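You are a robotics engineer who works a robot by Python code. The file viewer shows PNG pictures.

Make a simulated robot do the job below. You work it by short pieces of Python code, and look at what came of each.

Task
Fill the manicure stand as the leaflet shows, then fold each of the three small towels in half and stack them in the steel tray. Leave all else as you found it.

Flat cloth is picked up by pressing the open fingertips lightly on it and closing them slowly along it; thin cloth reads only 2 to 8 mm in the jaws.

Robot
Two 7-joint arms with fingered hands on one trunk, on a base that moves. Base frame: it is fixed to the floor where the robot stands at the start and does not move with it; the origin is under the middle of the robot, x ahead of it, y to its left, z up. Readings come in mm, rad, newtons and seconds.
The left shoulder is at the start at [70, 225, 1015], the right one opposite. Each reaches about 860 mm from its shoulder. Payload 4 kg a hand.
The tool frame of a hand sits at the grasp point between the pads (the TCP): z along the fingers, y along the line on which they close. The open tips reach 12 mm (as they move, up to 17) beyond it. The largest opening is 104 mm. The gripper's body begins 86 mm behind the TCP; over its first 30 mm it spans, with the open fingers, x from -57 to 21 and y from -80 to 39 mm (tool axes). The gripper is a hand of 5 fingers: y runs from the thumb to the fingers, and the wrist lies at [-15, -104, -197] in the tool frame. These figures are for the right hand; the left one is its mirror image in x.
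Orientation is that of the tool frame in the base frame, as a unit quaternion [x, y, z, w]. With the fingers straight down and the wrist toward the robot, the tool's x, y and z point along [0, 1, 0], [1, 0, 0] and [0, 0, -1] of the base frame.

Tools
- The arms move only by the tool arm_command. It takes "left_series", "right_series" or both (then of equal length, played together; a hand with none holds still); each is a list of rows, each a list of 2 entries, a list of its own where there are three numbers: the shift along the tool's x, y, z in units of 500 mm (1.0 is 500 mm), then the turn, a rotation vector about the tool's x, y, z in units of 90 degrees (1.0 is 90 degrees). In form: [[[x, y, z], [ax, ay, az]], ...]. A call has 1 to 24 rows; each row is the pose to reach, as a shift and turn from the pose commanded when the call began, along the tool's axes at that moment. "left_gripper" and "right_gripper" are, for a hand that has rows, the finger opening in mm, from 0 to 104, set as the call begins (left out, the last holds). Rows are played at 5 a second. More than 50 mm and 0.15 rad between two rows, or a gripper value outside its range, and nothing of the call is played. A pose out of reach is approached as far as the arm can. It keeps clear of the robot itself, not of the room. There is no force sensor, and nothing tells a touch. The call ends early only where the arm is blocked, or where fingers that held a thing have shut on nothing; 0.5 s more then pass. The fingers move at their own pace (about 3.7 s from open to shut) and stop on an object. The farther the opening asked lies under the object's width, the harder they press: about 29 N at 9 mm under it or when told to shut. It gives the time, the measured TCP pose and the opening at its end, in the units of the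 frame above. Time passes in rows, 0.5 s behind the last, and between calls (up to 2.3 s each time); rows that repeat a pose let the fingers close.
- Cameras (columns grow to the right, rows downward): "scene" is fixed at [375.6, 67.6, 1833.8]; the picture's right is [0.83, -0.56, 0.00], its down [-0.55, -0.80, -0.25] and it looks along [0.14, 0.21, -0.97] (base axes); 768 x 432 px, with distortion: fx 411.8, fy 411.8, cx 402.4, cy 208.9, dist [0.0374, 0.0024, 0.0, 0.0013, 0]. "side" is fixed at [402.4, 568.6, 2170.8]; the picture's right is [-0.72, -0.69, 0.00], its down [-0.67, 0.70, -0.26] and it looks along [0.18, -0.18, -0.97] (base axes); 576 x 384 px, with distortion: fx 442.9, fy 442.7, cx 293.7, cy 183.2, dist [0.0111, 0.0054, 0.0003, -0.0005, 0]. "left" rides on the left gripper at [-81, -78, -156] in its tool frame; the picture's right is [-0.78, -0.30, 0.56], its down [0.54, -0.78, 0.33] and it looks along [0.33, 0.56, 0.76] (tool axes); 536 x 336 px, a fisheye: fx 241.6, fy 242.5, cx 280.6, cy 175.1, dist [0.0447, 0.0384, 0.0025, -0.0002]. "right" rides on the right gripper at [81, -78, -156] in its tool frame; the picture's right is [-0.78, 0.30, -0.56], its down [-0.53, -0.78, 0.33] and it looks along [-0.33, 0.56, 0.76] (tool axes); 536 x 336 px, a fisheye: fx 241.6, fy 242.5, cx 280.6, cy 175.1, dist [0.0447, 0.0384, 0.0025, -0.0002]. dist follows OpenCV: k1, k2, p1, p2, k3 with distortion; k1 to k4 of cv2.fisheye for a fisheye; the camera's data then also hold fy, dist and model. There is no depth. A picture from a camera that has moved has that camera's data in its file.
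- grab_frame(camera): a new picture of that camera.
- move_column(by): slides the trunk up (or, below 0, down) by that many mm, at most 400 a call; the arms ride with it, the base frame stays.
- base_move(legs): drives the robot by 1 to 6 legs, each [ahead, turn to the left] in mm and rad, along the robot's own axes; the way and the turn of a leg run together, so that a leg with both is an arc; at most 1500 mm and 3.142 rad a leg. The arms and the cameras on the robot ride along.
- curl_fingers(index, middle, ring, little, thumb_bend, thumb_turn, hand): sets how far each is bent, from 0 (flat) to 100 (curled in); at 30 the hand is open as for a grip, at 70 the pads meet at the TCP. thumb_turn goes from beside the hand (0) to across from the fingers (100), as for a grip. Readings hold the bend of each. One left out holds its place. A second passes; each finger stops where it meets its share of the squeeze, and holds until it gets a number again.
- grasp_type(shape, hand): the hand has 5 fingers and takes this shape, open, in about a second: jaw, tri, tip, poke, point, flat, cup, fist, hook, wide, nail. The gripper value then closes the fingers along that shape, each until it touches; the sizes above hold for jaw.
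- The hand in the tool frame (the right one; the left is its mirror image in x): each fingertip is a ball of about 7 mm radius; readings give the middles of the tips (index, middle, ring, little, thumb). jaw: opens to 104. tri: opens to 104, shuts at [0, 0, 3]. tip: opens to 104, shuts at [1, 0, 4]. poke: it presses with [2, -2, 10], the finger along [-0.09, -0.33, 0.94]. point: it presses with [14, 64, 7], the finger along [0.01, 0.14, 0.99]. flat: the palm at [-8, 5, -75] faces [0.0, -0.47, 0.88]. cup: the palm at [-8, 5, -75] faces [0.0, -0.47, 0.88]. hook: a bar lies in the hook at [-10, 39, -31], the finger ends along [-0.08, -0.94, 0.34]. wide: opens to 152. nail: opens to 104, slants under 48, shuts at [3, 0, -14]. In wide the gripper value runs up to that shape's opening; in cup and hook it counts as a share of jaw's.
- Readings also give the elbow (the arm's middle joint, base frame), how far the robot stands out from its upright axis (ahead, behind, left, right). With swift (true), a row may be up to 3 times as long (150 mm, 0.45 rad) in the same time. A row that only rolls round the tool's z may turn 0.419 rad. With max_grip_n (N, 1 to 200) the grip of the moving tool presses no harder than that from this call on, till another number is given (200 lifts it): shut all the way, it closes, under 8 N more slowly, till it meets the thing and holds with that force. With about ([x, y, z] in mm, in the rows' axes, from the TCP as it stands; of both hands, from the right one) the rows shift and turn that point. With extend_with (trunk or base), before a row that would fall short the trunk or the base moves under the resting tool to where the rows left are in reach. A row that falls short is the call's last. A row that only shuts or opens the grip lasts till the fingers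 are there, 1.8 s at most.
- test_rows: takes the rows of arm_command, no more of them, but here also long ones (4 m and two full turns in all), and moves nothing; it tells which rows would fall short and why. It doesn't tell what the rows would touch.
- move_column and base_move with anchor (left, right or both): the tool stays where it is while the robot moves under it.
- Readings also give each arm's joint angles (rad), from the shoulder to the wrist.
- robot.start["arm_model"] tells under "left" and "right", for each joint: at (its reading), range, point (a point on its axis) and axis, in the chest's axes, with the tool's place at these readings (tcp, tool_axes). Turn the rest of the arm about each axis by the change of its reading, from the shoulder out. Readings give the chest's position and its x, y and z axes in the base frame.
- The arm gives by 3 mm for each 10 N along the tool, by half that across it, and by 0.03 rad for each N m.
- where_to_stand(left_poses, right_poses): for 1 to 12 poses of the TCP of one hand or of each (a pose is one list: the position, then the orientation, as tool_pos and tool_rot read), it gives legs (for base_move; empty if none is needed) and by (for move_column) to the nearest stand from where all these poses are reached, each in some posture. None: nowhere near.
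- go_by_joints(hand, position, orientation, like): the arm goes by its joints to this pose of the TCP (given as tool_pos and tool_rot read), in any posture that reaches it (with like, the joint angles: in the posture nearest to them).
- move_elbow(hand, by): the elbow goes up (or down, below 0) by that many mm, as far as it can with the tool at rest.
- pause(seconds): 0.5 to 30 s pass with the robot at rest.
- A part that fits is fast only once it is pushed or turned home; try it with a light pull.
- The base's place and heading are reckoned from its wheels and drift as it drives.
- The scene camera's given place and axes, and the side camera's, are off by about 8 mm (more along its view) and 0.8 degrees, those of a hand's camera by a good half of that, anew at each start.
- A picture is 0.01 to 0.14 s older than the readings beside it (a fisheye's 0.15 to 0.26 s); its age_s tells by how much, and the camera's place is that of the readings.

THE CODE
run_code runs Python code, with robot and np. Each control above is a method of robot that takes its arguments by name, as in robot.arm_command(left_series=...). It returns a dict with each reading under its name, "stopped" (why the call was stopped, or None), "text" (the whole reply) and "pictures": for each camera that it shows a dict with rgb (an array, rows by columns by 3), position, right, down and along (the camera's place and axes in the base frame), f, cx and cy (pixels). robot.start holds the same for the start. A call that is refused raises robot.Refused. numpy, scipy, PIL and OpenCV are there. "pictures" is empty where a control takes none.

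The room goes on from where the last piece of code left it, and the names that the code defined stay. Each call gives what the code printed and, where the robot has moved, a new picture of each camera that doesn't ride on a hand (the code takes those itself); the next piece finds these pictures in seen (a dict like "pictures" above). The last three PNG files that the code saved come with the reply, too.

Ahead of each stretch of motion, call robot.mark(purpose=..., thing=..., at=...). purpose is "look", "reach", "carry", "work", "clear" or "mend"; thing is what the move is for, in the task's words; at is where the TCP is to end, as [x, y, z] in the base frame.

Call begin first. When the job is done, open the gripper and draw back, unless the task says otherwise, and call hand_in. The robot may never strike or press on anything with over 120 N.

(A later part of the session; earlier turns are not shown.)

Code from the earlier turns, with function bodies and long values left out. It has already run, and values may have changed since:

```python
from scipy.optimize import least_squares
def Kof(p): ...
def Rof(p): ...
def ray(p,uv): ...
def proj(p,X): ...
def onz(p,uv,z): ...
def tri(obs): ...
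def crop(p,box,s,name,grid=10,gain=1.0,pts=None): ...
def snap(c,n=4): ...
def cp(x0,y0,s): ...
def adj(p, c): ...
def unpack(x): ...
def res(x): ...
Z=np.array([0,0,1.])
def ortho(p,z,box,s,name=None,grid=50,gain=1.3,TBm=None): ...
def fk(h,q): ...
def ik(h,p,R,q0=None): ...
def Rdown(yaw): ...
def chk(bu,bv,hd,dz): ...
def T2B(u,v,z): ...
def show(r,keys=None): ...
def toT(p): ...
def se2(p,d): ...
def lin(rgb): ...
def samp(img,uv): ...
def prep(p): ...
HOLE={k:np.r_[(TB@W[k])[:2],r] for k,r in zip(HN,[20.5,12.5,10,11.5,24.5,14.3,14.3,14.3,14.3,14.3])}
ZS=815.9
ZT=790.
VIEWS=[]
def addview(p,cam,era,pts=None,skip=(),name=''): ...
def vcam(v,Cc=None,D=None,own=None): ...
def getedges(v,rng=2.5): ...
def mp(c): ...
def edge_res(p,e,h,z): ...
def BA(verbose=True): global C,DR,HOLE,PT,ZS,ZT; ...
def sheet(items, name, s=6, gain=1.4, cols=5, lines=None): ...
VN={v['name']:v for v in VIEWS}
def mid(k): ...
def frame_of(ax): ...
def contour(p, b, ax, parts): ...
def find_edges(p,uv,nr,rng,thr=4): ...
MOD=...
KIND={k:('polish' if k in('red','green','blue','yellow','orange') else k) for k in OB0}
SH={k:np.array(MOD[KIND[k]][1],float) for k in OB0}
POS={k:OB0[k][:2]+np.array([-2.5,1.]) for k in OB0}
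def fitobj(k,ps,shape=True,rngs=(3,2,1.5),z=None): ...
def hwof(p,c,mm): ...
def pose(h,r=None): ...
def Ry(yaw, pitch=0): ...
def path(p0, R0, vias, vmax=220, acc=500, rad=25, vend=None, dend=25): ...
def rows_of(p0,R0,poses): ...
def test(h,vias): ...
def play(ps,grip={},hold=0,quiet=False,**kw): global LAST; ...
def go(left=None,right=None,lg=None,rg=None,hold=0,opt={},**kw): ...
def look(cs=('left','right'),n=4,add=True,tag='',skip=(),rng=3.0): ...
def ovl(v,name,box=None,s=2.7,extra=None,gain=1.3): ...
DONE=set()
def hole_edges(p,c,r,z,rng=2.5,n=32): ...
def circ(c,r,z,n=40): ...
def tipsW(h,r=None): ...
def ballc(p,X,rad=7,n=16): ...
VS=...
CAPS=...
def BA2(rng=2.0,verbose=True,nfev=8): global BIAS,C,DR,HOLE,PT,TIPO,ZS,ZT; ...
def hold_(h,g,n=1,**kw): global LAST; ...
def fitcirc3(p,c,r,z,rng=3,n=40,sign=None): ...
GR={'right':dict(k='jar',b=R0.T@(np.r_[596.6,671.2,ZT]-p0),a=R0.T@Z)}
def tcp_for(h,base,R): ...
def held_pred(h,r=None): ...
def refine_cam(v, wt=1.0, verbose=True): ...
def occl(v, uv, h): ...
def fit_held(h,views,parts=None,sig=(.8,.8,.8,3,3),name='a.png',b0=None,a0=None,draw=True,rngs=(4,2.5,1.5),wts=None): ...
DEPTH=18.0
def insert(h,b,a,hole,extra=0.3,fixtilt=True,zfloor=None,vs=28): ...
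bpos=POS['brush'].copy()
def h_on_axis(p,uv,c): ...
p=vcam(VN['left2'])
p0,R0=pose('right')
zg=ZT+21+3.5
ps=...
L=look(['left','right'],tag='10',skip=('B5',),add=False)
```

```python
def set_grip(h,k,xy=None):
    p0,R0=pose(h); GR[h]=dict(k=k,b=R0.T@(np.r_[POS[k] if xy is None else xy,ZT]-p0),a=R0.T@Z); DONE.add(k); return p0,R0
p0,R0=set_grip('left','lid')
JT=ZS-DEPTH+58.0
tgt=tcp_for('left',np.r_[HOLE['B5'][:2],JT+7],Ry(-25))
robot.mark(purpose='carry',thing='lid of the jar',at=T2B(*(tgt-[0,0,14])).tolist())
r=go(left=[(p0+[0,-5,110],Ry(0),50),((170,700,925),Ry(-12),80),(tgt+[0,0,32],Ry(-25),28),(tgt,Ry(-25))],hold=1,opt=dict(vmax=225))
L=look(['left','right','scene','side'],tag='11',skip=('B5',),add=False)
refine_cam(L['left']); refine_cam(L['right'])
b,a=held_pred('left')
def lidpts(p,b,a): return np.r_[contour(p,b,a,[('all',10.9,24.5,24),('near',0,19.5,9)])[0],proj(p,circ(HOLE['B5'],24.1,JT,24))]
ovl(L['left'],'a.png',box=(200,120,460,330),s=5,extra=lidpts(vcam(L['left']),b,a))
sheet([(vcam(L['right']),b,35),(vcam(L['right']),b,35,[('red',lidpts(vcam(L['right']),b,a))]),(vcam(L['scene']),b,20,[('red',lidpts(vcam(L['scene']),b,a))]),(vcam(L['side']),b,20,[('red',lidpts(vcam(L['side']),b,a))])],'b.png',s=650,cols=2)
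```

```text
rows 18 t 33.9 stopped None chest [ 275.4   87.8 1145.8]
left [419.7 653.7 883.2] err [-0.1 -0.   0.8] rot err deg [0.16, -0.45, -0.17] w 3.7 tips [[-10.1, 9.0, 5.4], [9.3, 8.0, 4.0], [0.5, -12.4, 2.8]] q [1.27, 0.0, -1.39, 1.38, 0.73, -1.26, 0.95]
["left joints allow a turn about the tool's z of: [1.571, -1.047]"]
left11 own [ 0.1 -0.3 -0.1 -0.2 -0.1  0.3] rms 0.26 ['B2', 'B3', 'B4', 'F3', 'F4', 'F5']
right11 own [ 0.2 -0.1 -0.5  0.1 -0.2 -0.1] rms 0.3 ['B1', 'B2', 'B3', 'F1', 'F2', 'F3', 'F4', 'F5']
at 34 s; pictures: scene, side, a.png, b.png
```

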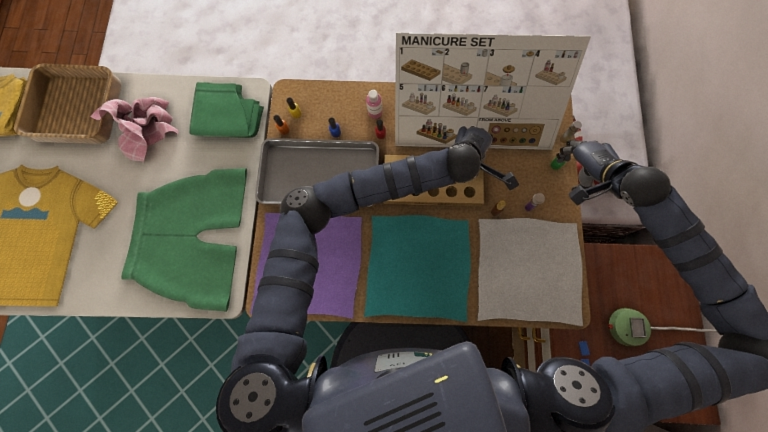

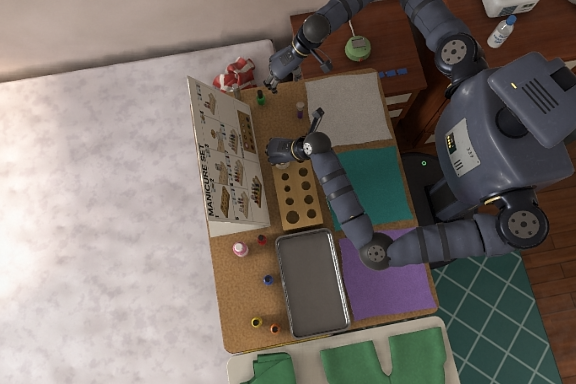

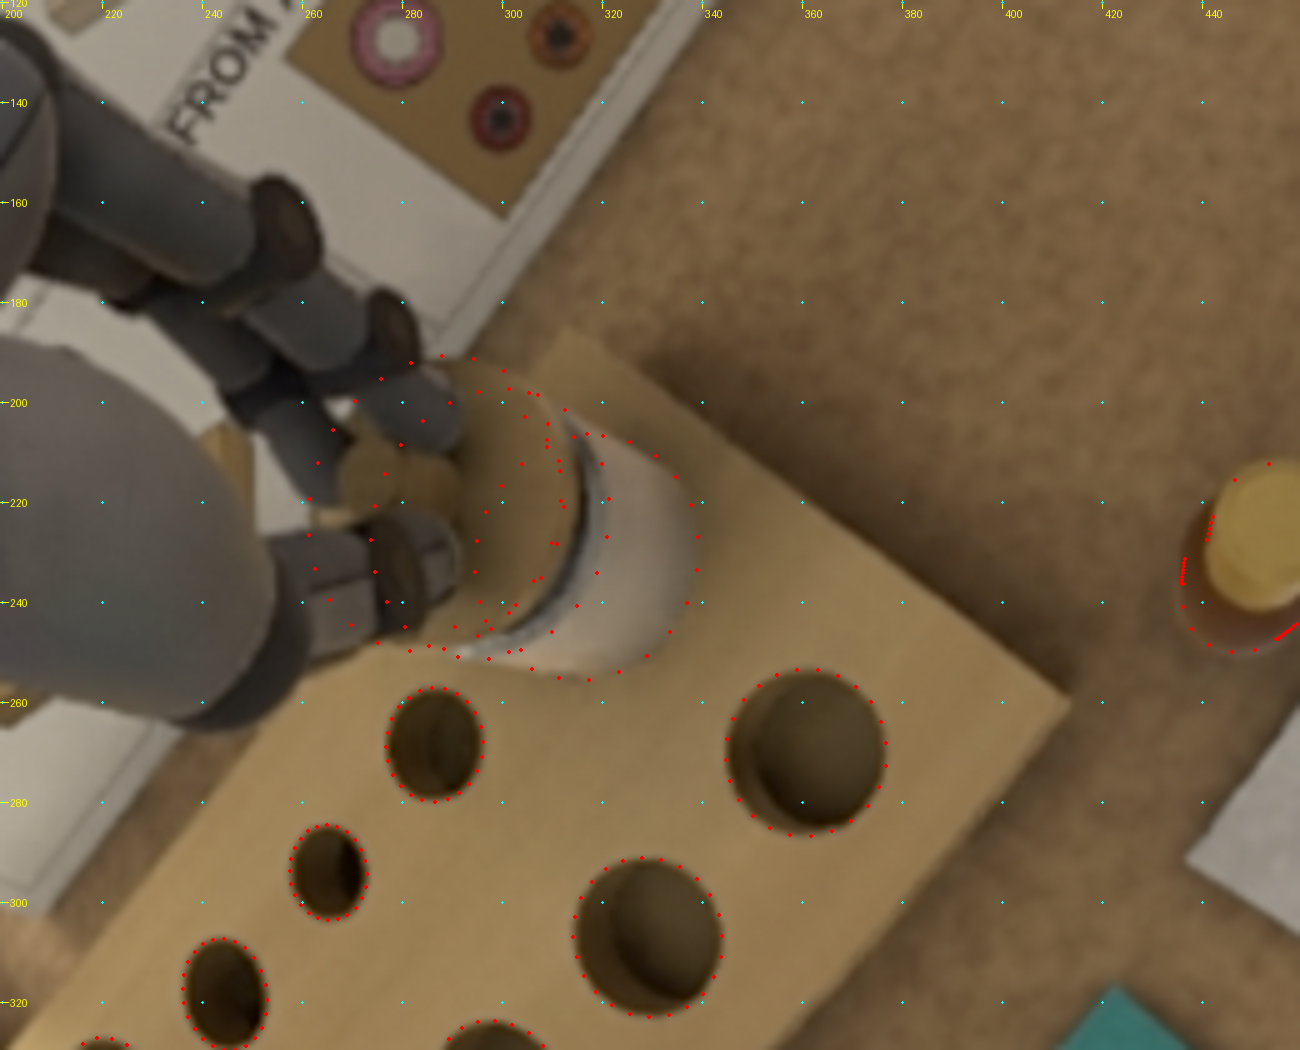

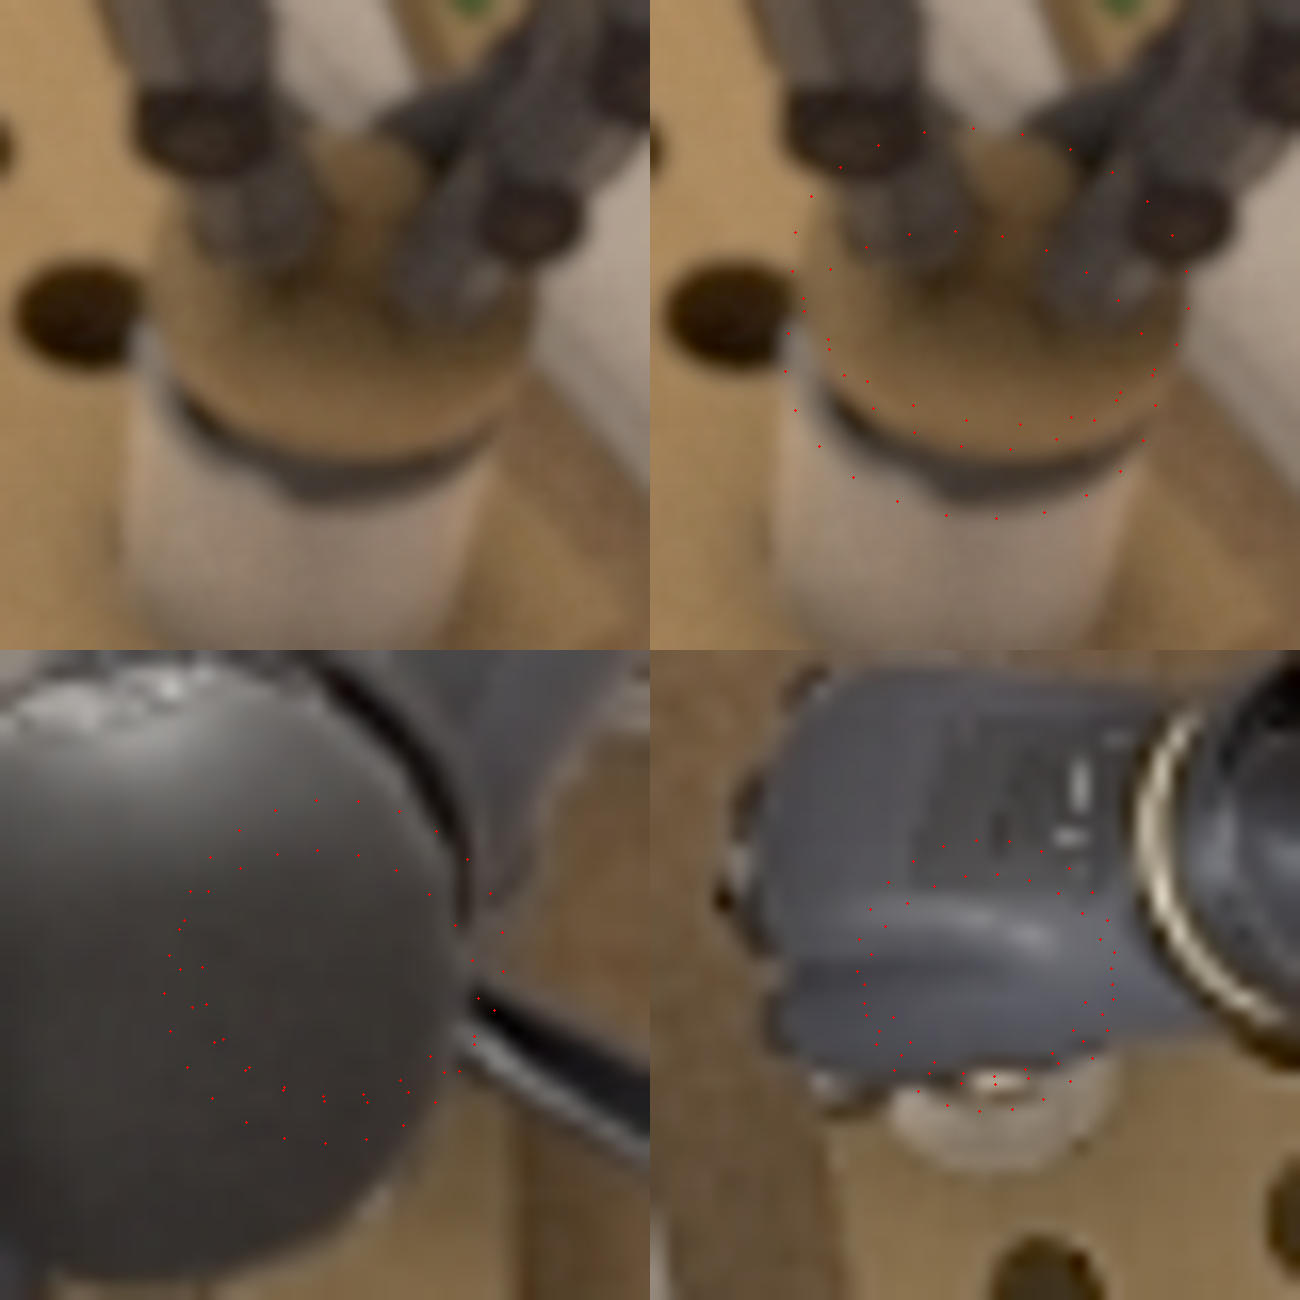

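```python
# lid shape from pictures on the table
x=np.r_[POS['lid'],24.3,6.5,10.5]; vs=[VN[n] for n in ('left8','left9','left1','right1','scene1')]; VN['left8']['own']=VN['left2']['own']; VN['left9']['own']=VN['left2']['own']
lp=lambda q:[('near',q[1],q[0],13,1.35),('far',q[2],q[0],13,1.35)]
for rng in (3,2,1.3):
    E=[]
    for v in vs:
        p=vcam(v); uv,nr=contour(p,np.r_[x[:2],ZT],Z,lp(x[2:])); e,ok,st=find_edges(p,uv,nr,rng,3)
        if v['name']=='left9': ok&=occl(v,uv,'left')
        E.append((p,e,ok))
    s=least_squares(lambda y:np.concatenate([np.sum((e-contour(p,np.r_[y[:2],ZT],Z,lp(y[2:]))[0])*contour(p,np.r_[y[:2],ZT],Z,lp(y[2:]))[1],1)[ok] for p,e,ok in E]+[(y[3:]-[6.5,10.5])*.1]),x,loss='cauchy',f_scale=.3); x=s.x
print('lid',x.round(2).tolist()); LIDQ=x[2:]
sheet([(p,np.r_[x[:2],ZT+8],hwof(p,np.r_[x[:2],ZT],32),[('red',contour(p,np.r_[x[:2],ZT],Z,lp(x[2:]))[0]),('cyan',e[ok])]) for p,e,ok in E],'c.png',s=450,cols=3)
# jar mouth
refine_cam(VN['right10'])
Ls=look(['side'],tag='x',n=1,add=False)
for z in (JT-1,JT,JT+1): print(z,fitcirc3(vcam(VN['right10']),HOLE['B5'][:2],20.6,z,rng=2))
b,a=fit_held('left',[L['left'],L['right']],[('near',LIDQ[1],LIDQ[0],21,1.5),('far',LIDQ[2],LIDQ[0],3,1.35)],sig=(1,1,.7,2,2),rngs=(2,1.5,1.2),name='b.png')
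print(HOLE['B5'][:2]-b[:2],JT)
```

```text
lid [19.7, 864.97, 24.52, 10.85, 11.28]
right10 own [-0.1 -0.  -0.3  0.1 -0.2  0. ] rms 0.34 ['B1', 'B2', 'B3', 'B4', 'F1', 'F2', 'F3', 'F4', 'F5']
849.8909972421003 (array([419.1, 655.2]), np.float64(20.27365860877649), np.float64(0.06981658393749252), np.int64(40))
850.8909972421003 (array([419.7, 654.6]), np.float64(20.195973064205717), np.float64(0.08999528920400832), np.int64(40))
851.8909972421003 (array([420.3, 654. ]), np.float64(20.110594187253714), np.float64(0.050204906643980786), np.int64(40))
held lid grip shift [-0.09, -0.62, -0.23] tilt [0.96, -0.44] base [420.05, 653.91, 858.48] axis deg [-1.12, -1.09] rms 0.58
[-0.2  0.2] 850.8909972421003
at 34 s; pictures: c.png, b.png
```

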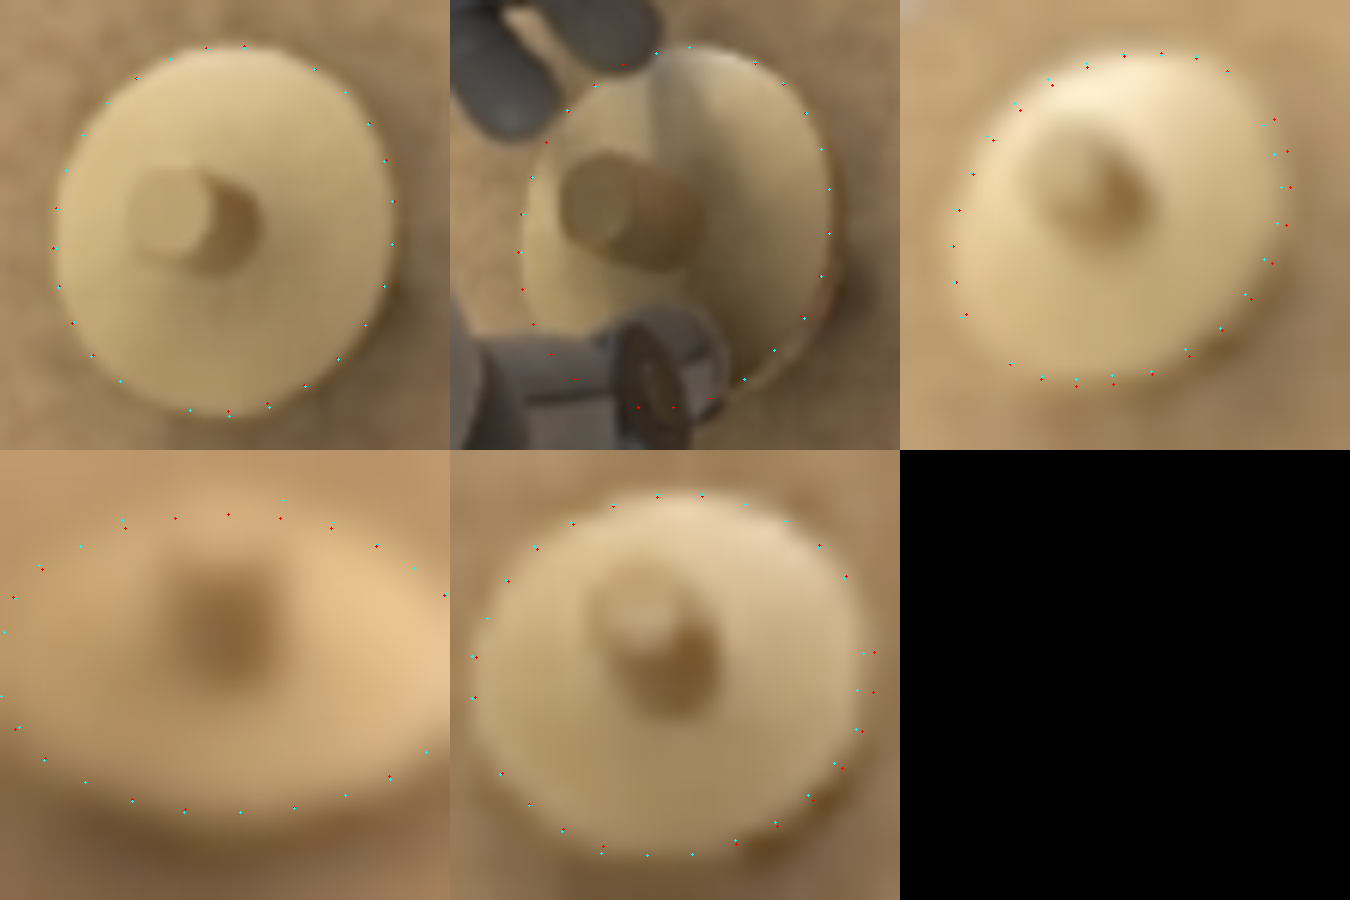

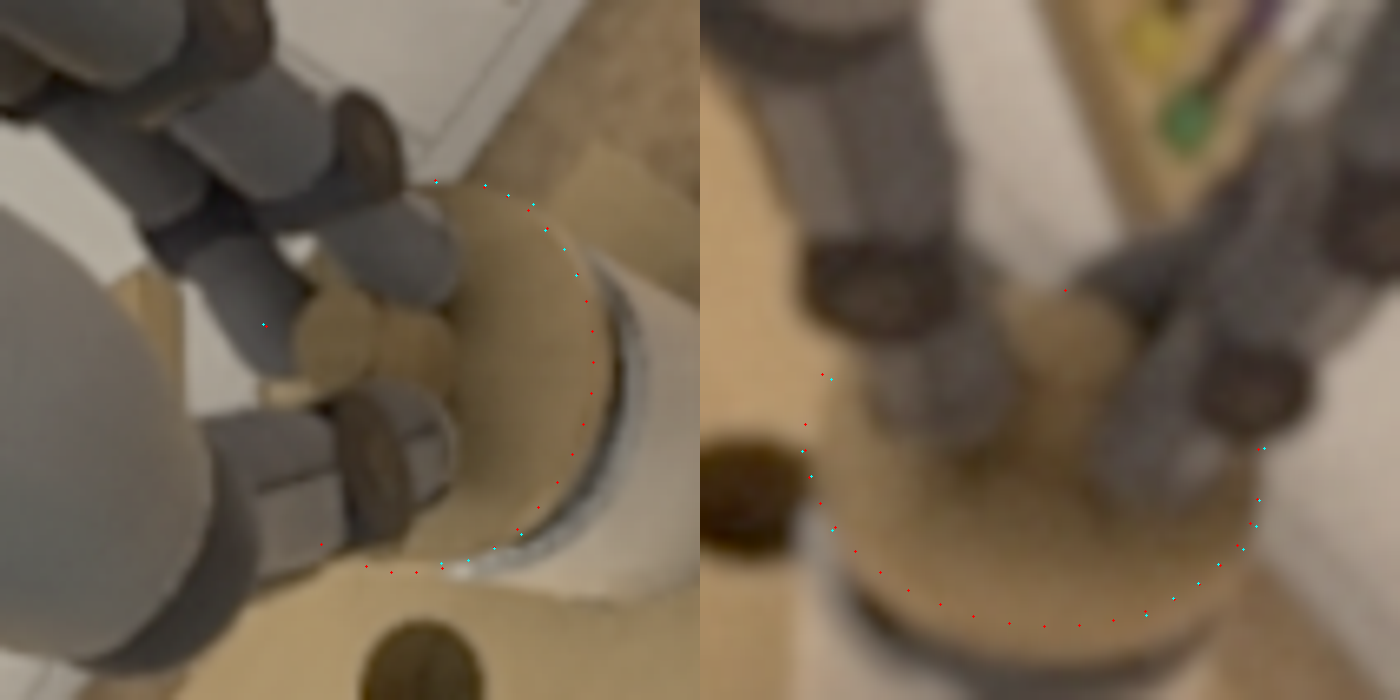

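```python
v=VN['left9']; p=vcam(v); g=cp(220,150,8)
for uv in [g(768,520),g(765,580),g(752,660)]:
    print([ (hh,round(np.linalg.norm(onz(p,uv,ZT+hh)[:2]-[19.7,865]),2)) for hh in (5,6,7,8)])
for hh in (6,7):
    b,a=fit_held('left',[L['left'],L['right']],[('near',hh,24.3,21,1.45)],sig=(1,1,.7,1.5,1.5),rngs=(2,1.5,1.2),name='b.png')
    print(HOLE['B5'][:2]-b[:2])
```

```text
[(5, np.float64(24.06)), (6, np.float64(24.5)), (7, np.float64(24.95)), (8, np.float64(25.39))]
[(5, np.float64(23.55)), (6, np.float64(24.05)), (7, np.float64(24.56)), (8, np.float64(25.06))]
[(5, np.float64(24.24)), (6, np.float64(24.76)), (7, np.float64(25.28)), (8, np.float64(25.8))]
held lid grip shift [0.8, 0.04, -0.48] tilt [0.76, 0.07] base [420.75, 654.5, 858.23] axis deg [-0.6, -0.88] rms 0.39
[-0.9 -0.4]
held lid grip shift [0.94, -0.28, -0.77] tilt [0.99, 0.38] base [420.78, 654.27, 857.94] axis deg [-0.29, -1.12] rms 0.44
[-0.9 -0.1]
at 34 s; pictures: b.png
```

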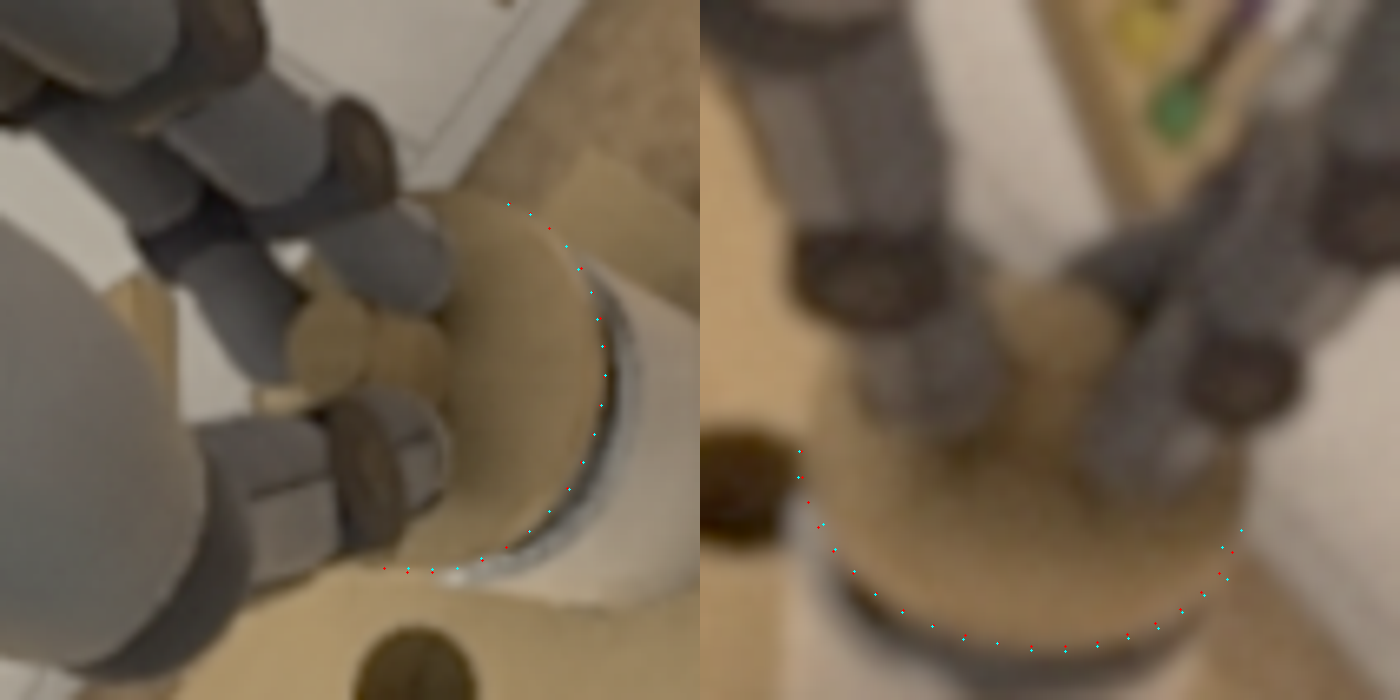

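```python
b=np.array([420.7,654.4,858.1]); a=np.array([-.007,-.015,1]); a/=np.linalg.norm(a)
r=insert('left',b,a,[419.8,654.4],zfloor=JT-6,extra=1.3,vs=18)
L=look(['left','right'],tag='12',skip=('B5',),add=False)
refine_cam(L['left']); refine_cam(L['right'])
b,a=fit_held('left',[L['left'],L['right']],[('near',6,24.3,21,1.45)],sig=(1,1,2,2,2),rngs=(2,1.5,1.2),name='b.png')
sheet([(vcam(L[c]),b,45) for c in L],'a.png',s=700,gain=1.6)
```

```text
rows 6 t 35.5 stopped None chest [ 275.2   87.4 1146.5]
left [418.7 654.5 869.8] err [-0.2  0.4  1.1] rot err deg [0.47, 0.14, 0.15] w 3.7 tips [[-10.1, 9.0, 5.4], [8.8, 7.8, 3.4], [0.5, -12.4, 2.8]] q [1.3, 0.0, -1.47, 1.36, 0.77, -1.21, 0.98]
["left joints allow a turn about the tool's z of: [1.571, -1.047]"]
left12 own [-0.4  0.2 -0.4 -0.3 -0.1  0.2] rms 0.27 ['B2', 'B3', 'B4', 'F4', 'F5']
right12 own [ 0.3  0.1 -0.5 -0.  -0.   0.1] rms 0.32 ['B1', 'B2', 'B3', 'F1', 'F2', 'F3', 'F4', 'F5']
held lid grip shift [-0.1, -0.32, 1.12] tilt [-0.39, -0.74] base [419.7, 654.57, 845.81] axis deg [-0.6, -0.07] rms 0.54
at 35 s; pictures: scene, side, b.png, a.png
```

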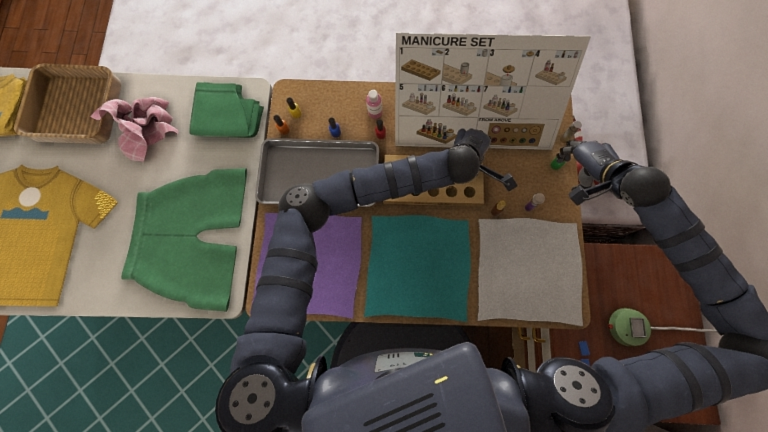

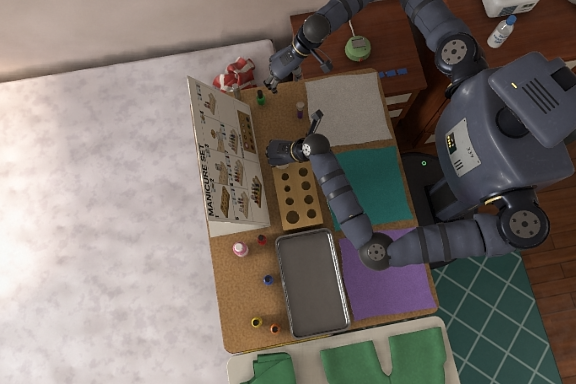

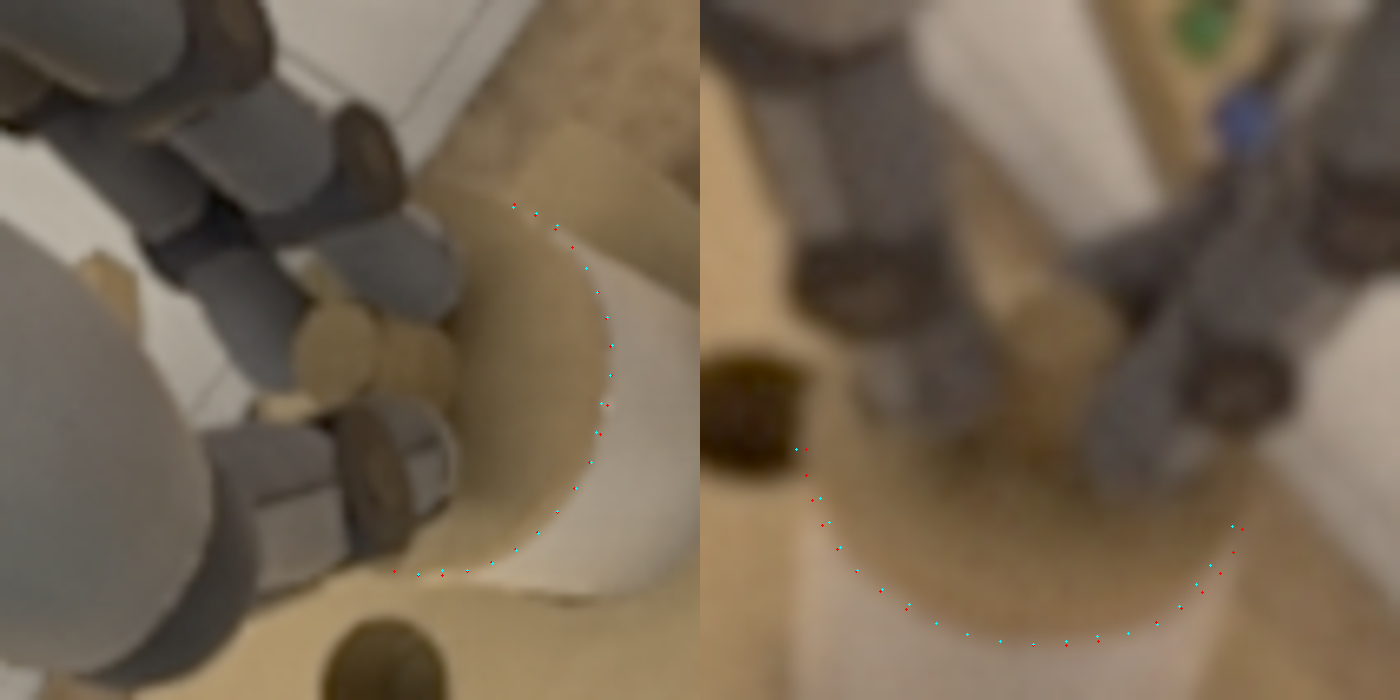

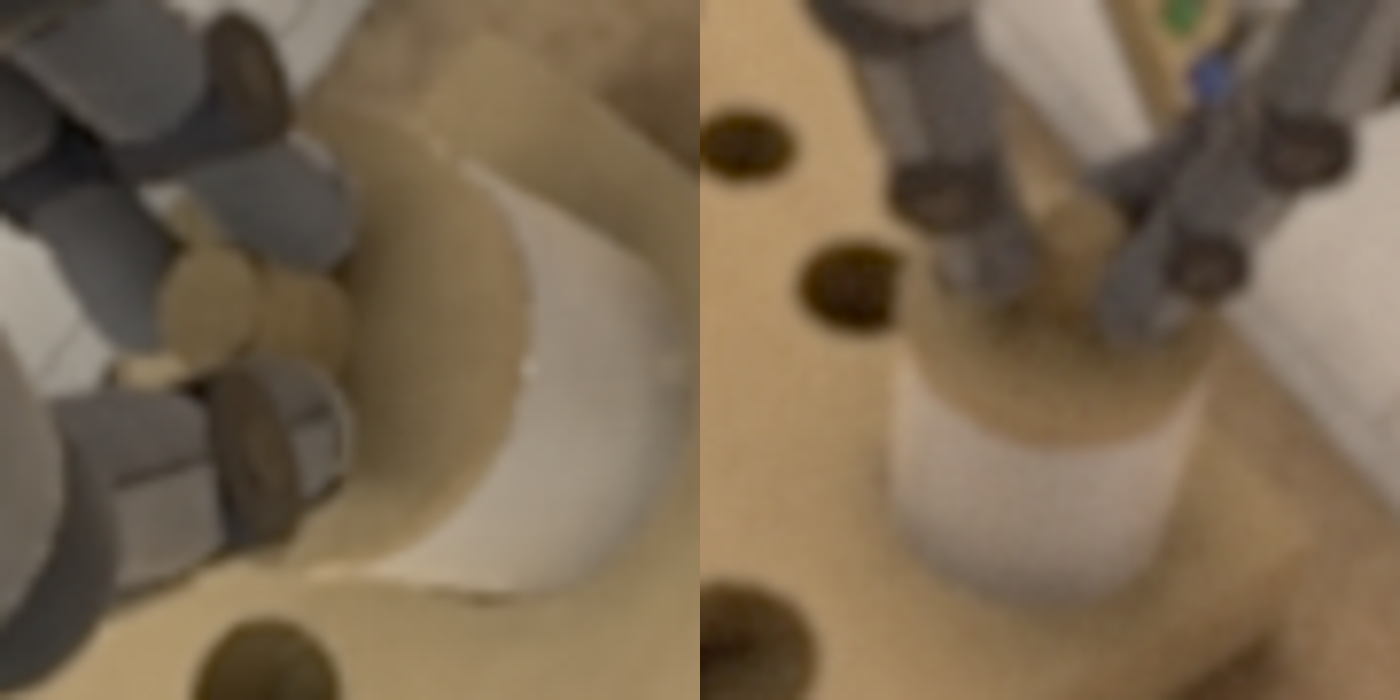

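```python
robot.mark(purpose='work',thing='lid of the jar',at=T2B(*(pose('left')[0]-[0,0,2.5])).tolist())
p0,R0=pose('left')
r=play({'left':[(p0-[0,0,1.5],R0),(p0-[0,0,2.5],R0)]},hold=1)
L=look(['left','right'],tag='13',skip=('B5',),add=False)
refine_cam(L['left']); refine_cam(L['right'])
b,a=fit_held('left',[L['left'],L['right']],[('near',6,24.3,21,1.45)],sig=(1,1,3,2,2),rngs=(3,2,1.2),name='b.png')
```

```text
rows 3 t 36.5 stopped None chest [ 275.3   87.1 1146.4]
left [418.8 654.5 868.7] err [ 0.1 -0.1  1.4] rot err deg [-0.34, -0.03, -0.06] w 3.4 tips [[-9.9, 7.8, 4.3], [7.9, 8.4, 3.3], [0.6, -13.0, 3.4]] q [1.3, 0.0, -1.47, 1.35, 0.78, -1.21, 0.97]
["left joints allow a turn about the tool's z of: [1.571, -1.047]"]
left13 own [ 0.1 -0.8 -0.2  0.  -1.  -0.2] rms 0.3 ['B2', 'B3', 'B4', 'F4', 'F5']
right13 own [-0.2 -0.1 -0.4  0.2  0.   0.1] rms 0.3 ['B1', 'B2', 'B3', 'F1', 'F2', 'F3', 'F4', 'F5']
held lid grip shift [0.17, 0.3, 1.93] tilt [0.26, 1.07] base [419.36, 655.2, 845.52] axis deg [1.18, -0.38] rms 0.52
at 36 s; pictures: scene, side, b.png
```

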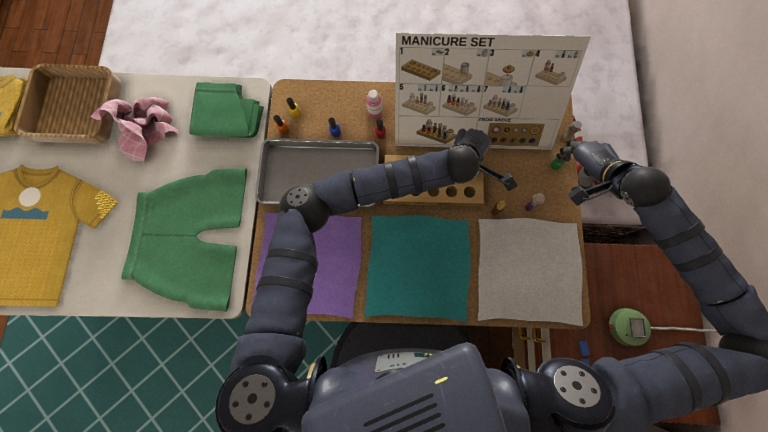

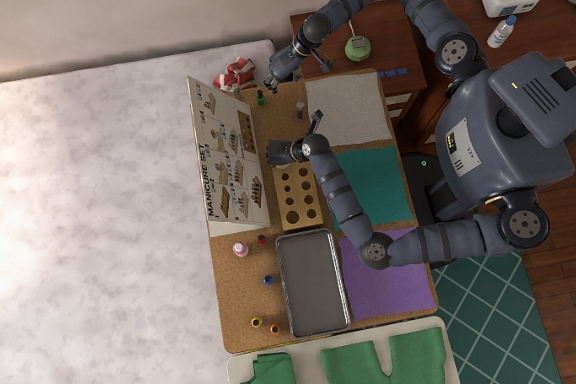

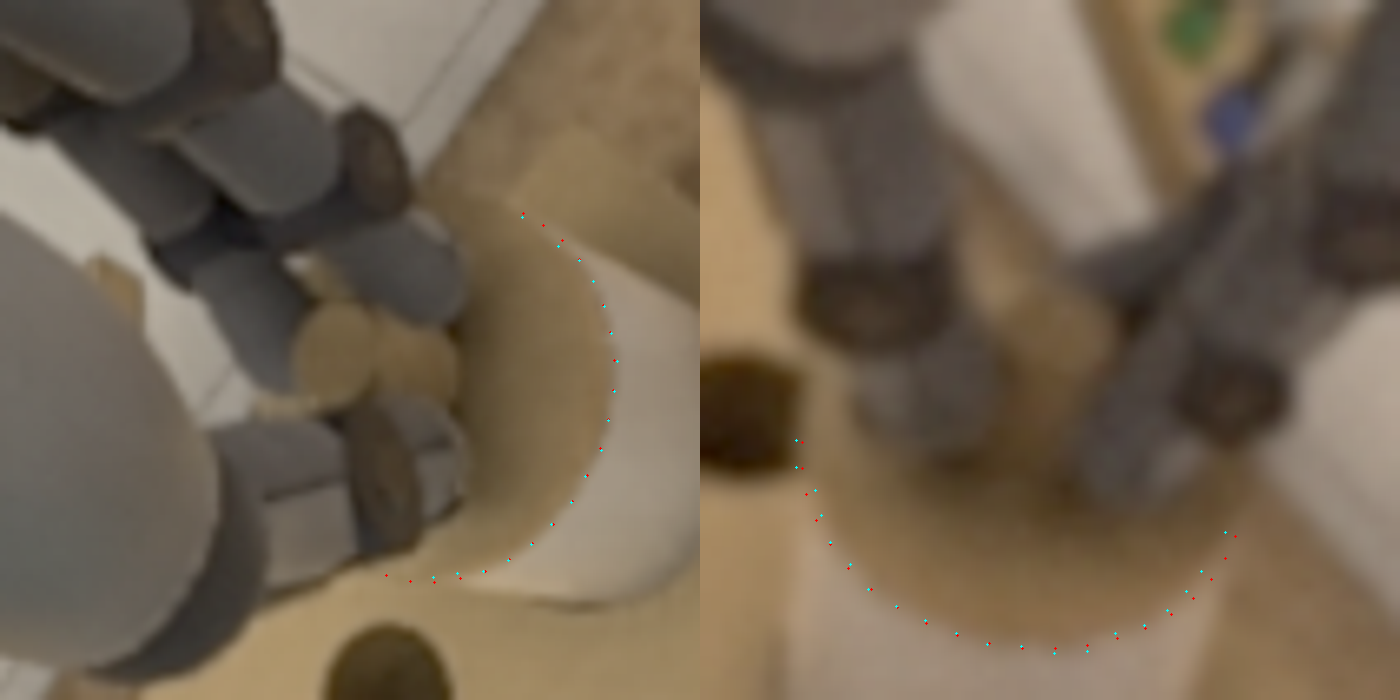

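```python
def tool_pt(v,uv,x):
    p=vcam(v); pp,R=pose(v['cam'],v['r']); d=R.T@ray(p,uv); o=R.T@(p['position']-pp); return o+d*(x-o[0])/d[0]
g=cp(220,150,8)
for n_,pts in (('left10',[(520,425),(440,335),(255,190)]),('left9',[(470,315),(395,235),(225,90)])): print(n_,[tool_pt(VN[n_],g(*q),-10) for q in pts])
for n_,pts in (('left10',[(510,665),(425,700),(280,730)]),('left9',[(545,745),(465,790),(300,850)])): print(n_,[tool_pt(VN[n_],g(*q),0) for q in pts])
robot.mark(purpose='clear',thing='lid of the jar',at=T2B(*POS['pink'],925).tolist())
r=hold_('left',26)
p0,R0=pose('left')
robot.mark(purpose='reach',thing='oil bottle (right hand) and remover (left hand)',at=T2B(*POS['oil'],893).tolist())
pl=path(p0,R0,[(p0+[0,0,60],Ry(-25),35),((210,730,935),Ry(-8),70),((*POS['pink'],935),Ry(0),20),((*POS['pink'],908),Ry(0))],vmax=220)
pr=path(*pose('right'),[((500,555,930),Ry(15),35),((*POS['oil'],893),Ry(15))],vmax=160)
pr=[pose('right')]*3+pr
r=play({'left':pl,'right':pr},{'left':None,'right':36},hold=0)
L=look(['left','right'],tag='14',skip=('B5',),add=False)
ovl(L['left'],'a.png'); ovl(L['right'],'b.png')
```

```text
left10 [array([-10. ,   8.3,   3.4]), array([-10. ,  15.7,  -6.6]), array([-10. ,  22.5, -31.6])]
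left9 [array([-10. ,  20.4,   0.3]), array([-10. ,  26.5,  -9.5]), array([-10. ,  33.9, -32.4])]
left10 [array([  0. , -12.9,   3.9]), array([  0. , -19.1, -13.1]), array([  0. , -25.1, -35.2])]
left9 [array([  0. , -21.5,   4.3]), array([  0. , -27.8, -12.3]), array([  0. , -35.4, -37.7])]
grip t 38.0 None left [418.4 654.  867.5] w 28.2 tips [[-8.5, 22.9, 3.8], [9.2, 19.0, 3.4], [0.5, -22.1, 2.8]] [57.0, 61.0, 96.0, 97.0, 59.0, 100.0]
rows 13 t 41.2 stopped None chest [ 275.2   87.6 1145.7]
left [167.7 830.7 907.1] err [ 0.3  0.4 -0.9] rot err deg [0.11, 0.03, -0.25] w 26.0 tips [[-7.7, 20.1, 4.1], [8.4, 19.9, 3.8], [-0.1, -21.4, 3.2]] q [1.38, 0.28, -1.31, 1.0, 0.88, -1.13, 0.75]
right [488.3 550.  893.4] err [-0.5  0.2  0.4] rot err deg [-0.15, 0.05, -0.01] w 36.6 tips [[7.8, 23.1, 4.7], [-9.3, 24.9, 4.2], [0.1, -26.8, 3.0]] q [0.88, 1.14, -0.99, 2.3, 0.85, -1.27, 0.85]
["left joints allow a turn about the tool's z of: [1.047, -0.873]", "right joints allow a turn about the tool's z of: [1.92, -3.84]"]
at 41 s; pictures: scene, side, a.png, b.png
```

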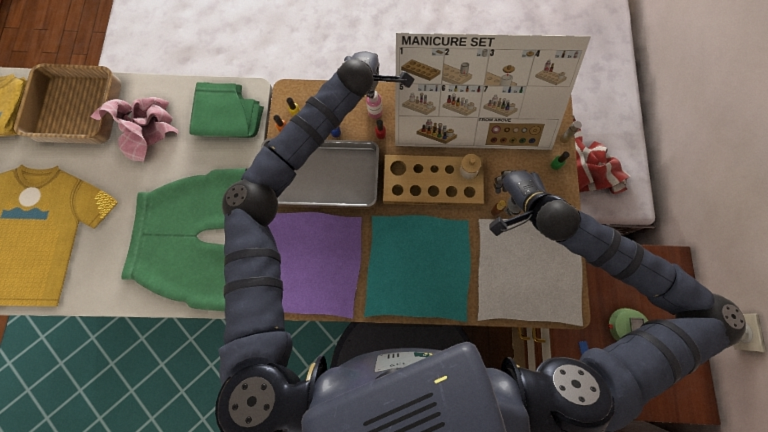

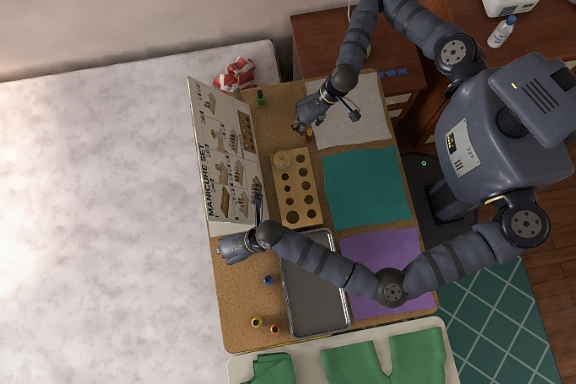

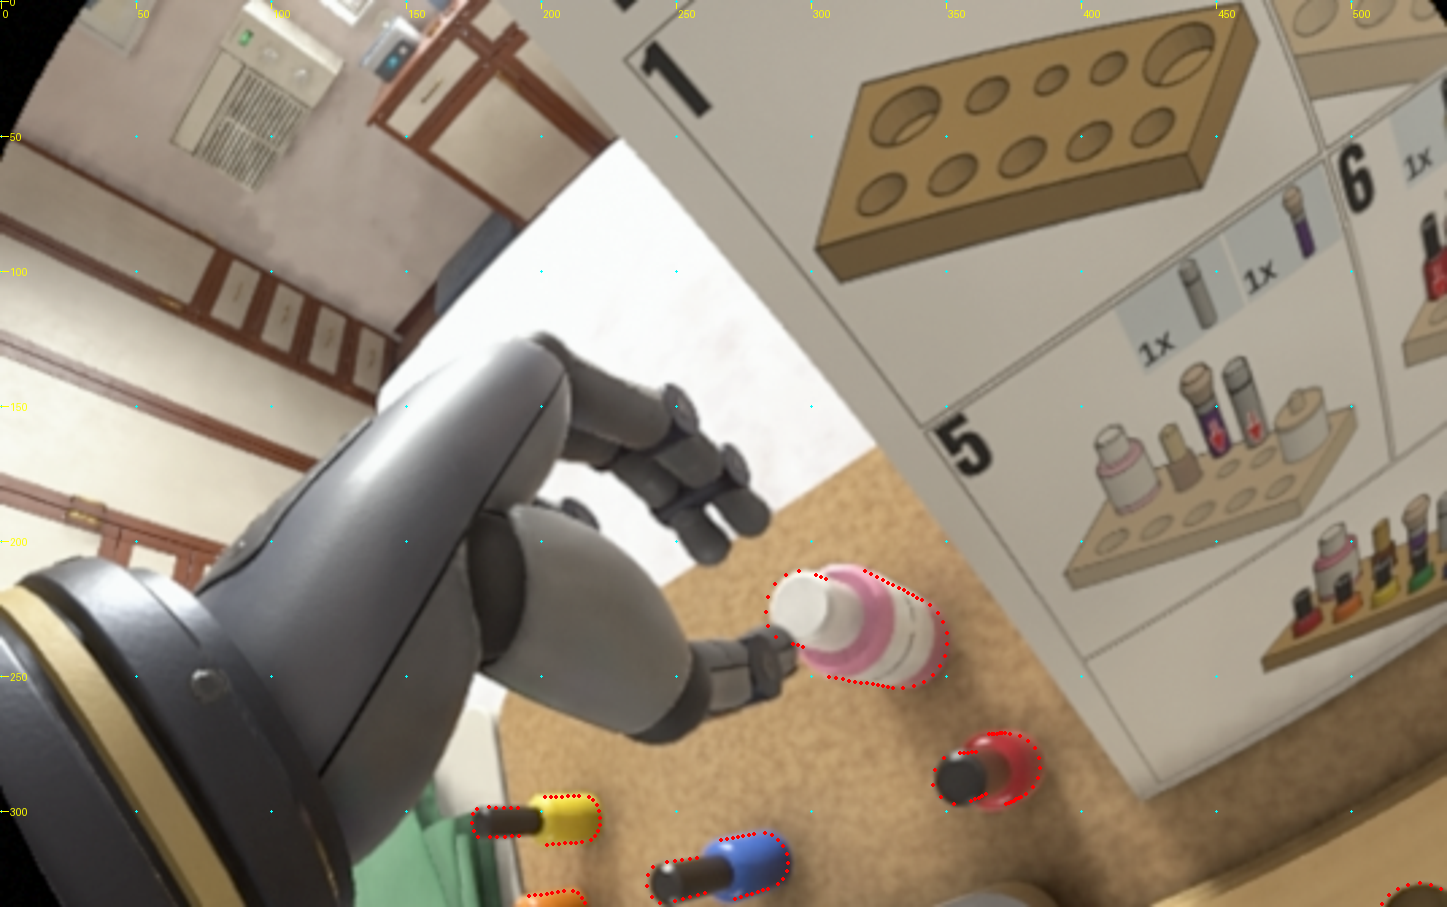

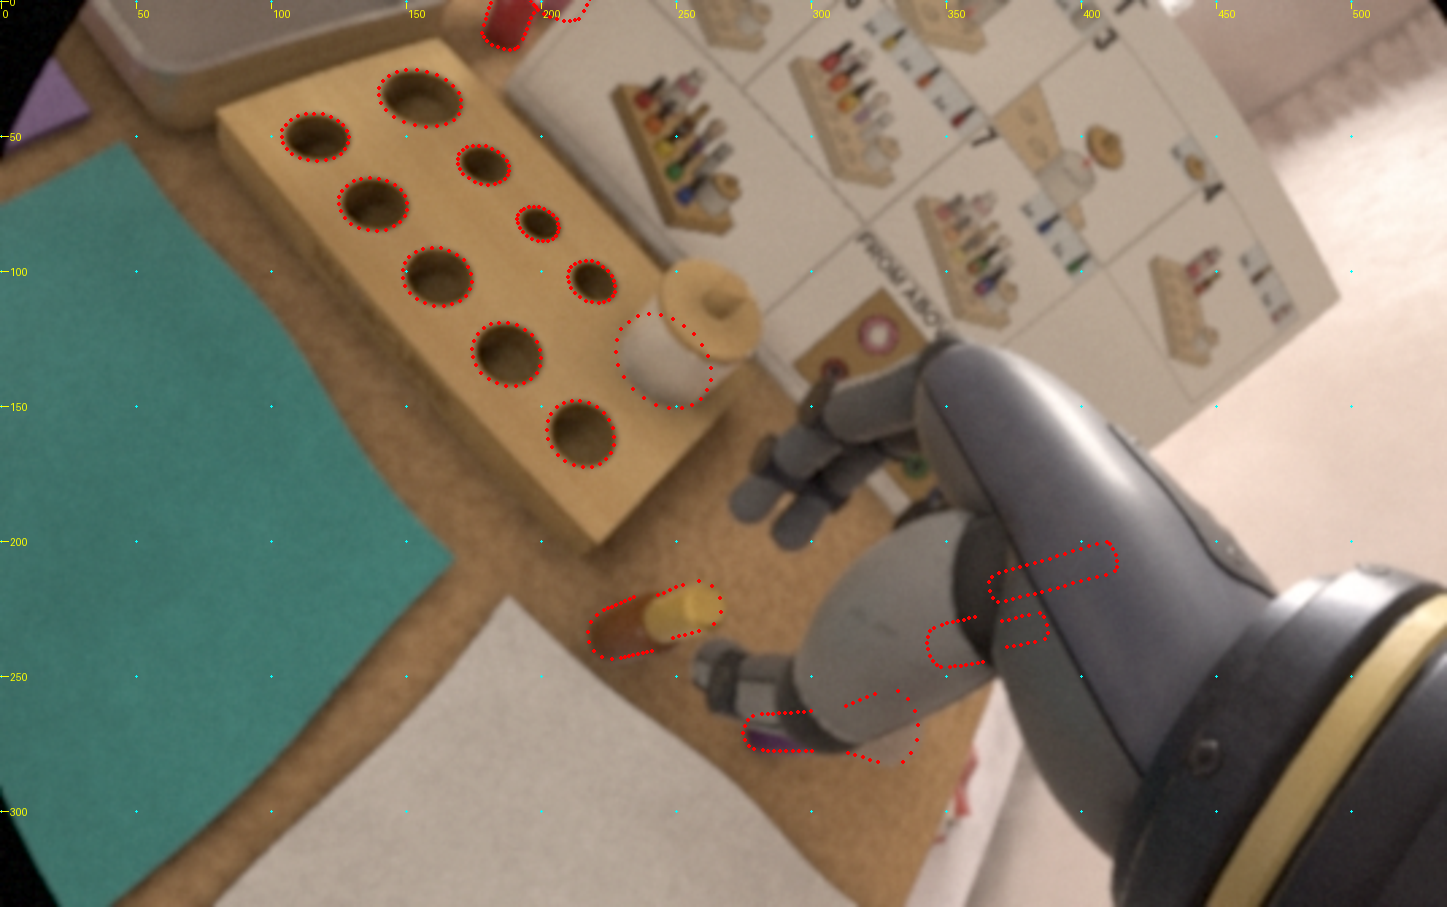

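```python
refine_cam(VN['right14'])
def locate(k,v,parts=None,rngs=(3,2,1.3),draw=None):
    # position of a standing part as this hand camera sees it (told pose, no hole refinement)
    p=vcam(v); parts=parts or MOD[KIND[k]][0](SH[k]); x=POS[k].copy()
    for rng in rngs:
        uv,nr=contour(p,np.r_[x,ZT],Z,parts); e,ok,st=find_edges(p,uv,nr,rng); ok&=occl(v,uv,v['cam'])
        s=least_squares(lambda y:np.sum((e-contour(p,np.r_[y,ZT],Z,parts)[0])*nr,1)[ok],x,loss='cauchy',f_scale=.4); x=s.x
    print(k,'seen at',x.round(2).tolist(),'shift',(x-POS[k]).round(2).tolist(),'n',ok.sum(),'/',len(ok),'med',np.median(np.abs(s.fun)).round(2))
    c=np.r_[x,ZT+SH[k][-1]/2]
    return x,(p,c,hwof(p,c,SH[k][-1]*.55),[('red',contour(p,np.r_[x,ZT],Z,parts)[0]),('cyan',e[ok])])
xo,t1=locate('oil',VN['right14']); xp,t2=locate('pink',VN['left14'])
p=vcam(VN['left14'])
t3=(t2[0],t2[1],t2[2],[('red',contour(p,np.r_[xp,ZT],Z,[('near',hh,11.5,9) for hh in (76,80)])[0]),('blue',contour(p,np.r_[xp,ZT],Z,[('near',hh,20,9) for hh in (70,)])[0])])
sheet([t1,t2,t3],'a.png',s=500,gain=1.3)
```

```text
right14 own [-1.1 -0.4  0.2 -0.1 -0.6  0.1] rms 0.27 ['B1', 'B2', 'B3', 'B4', 'F1', 'F2', 'F3', 'F4', 'F5']
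oil seen at [488.72, 548.84] shift [-0.08, -0.92] n 34 / 38 med 0.22
pink seen at [169.03, 829.5] shift [1.61, -0.76] n 44 / 48 med 0.21
at 41 s; pictures: a.png
```

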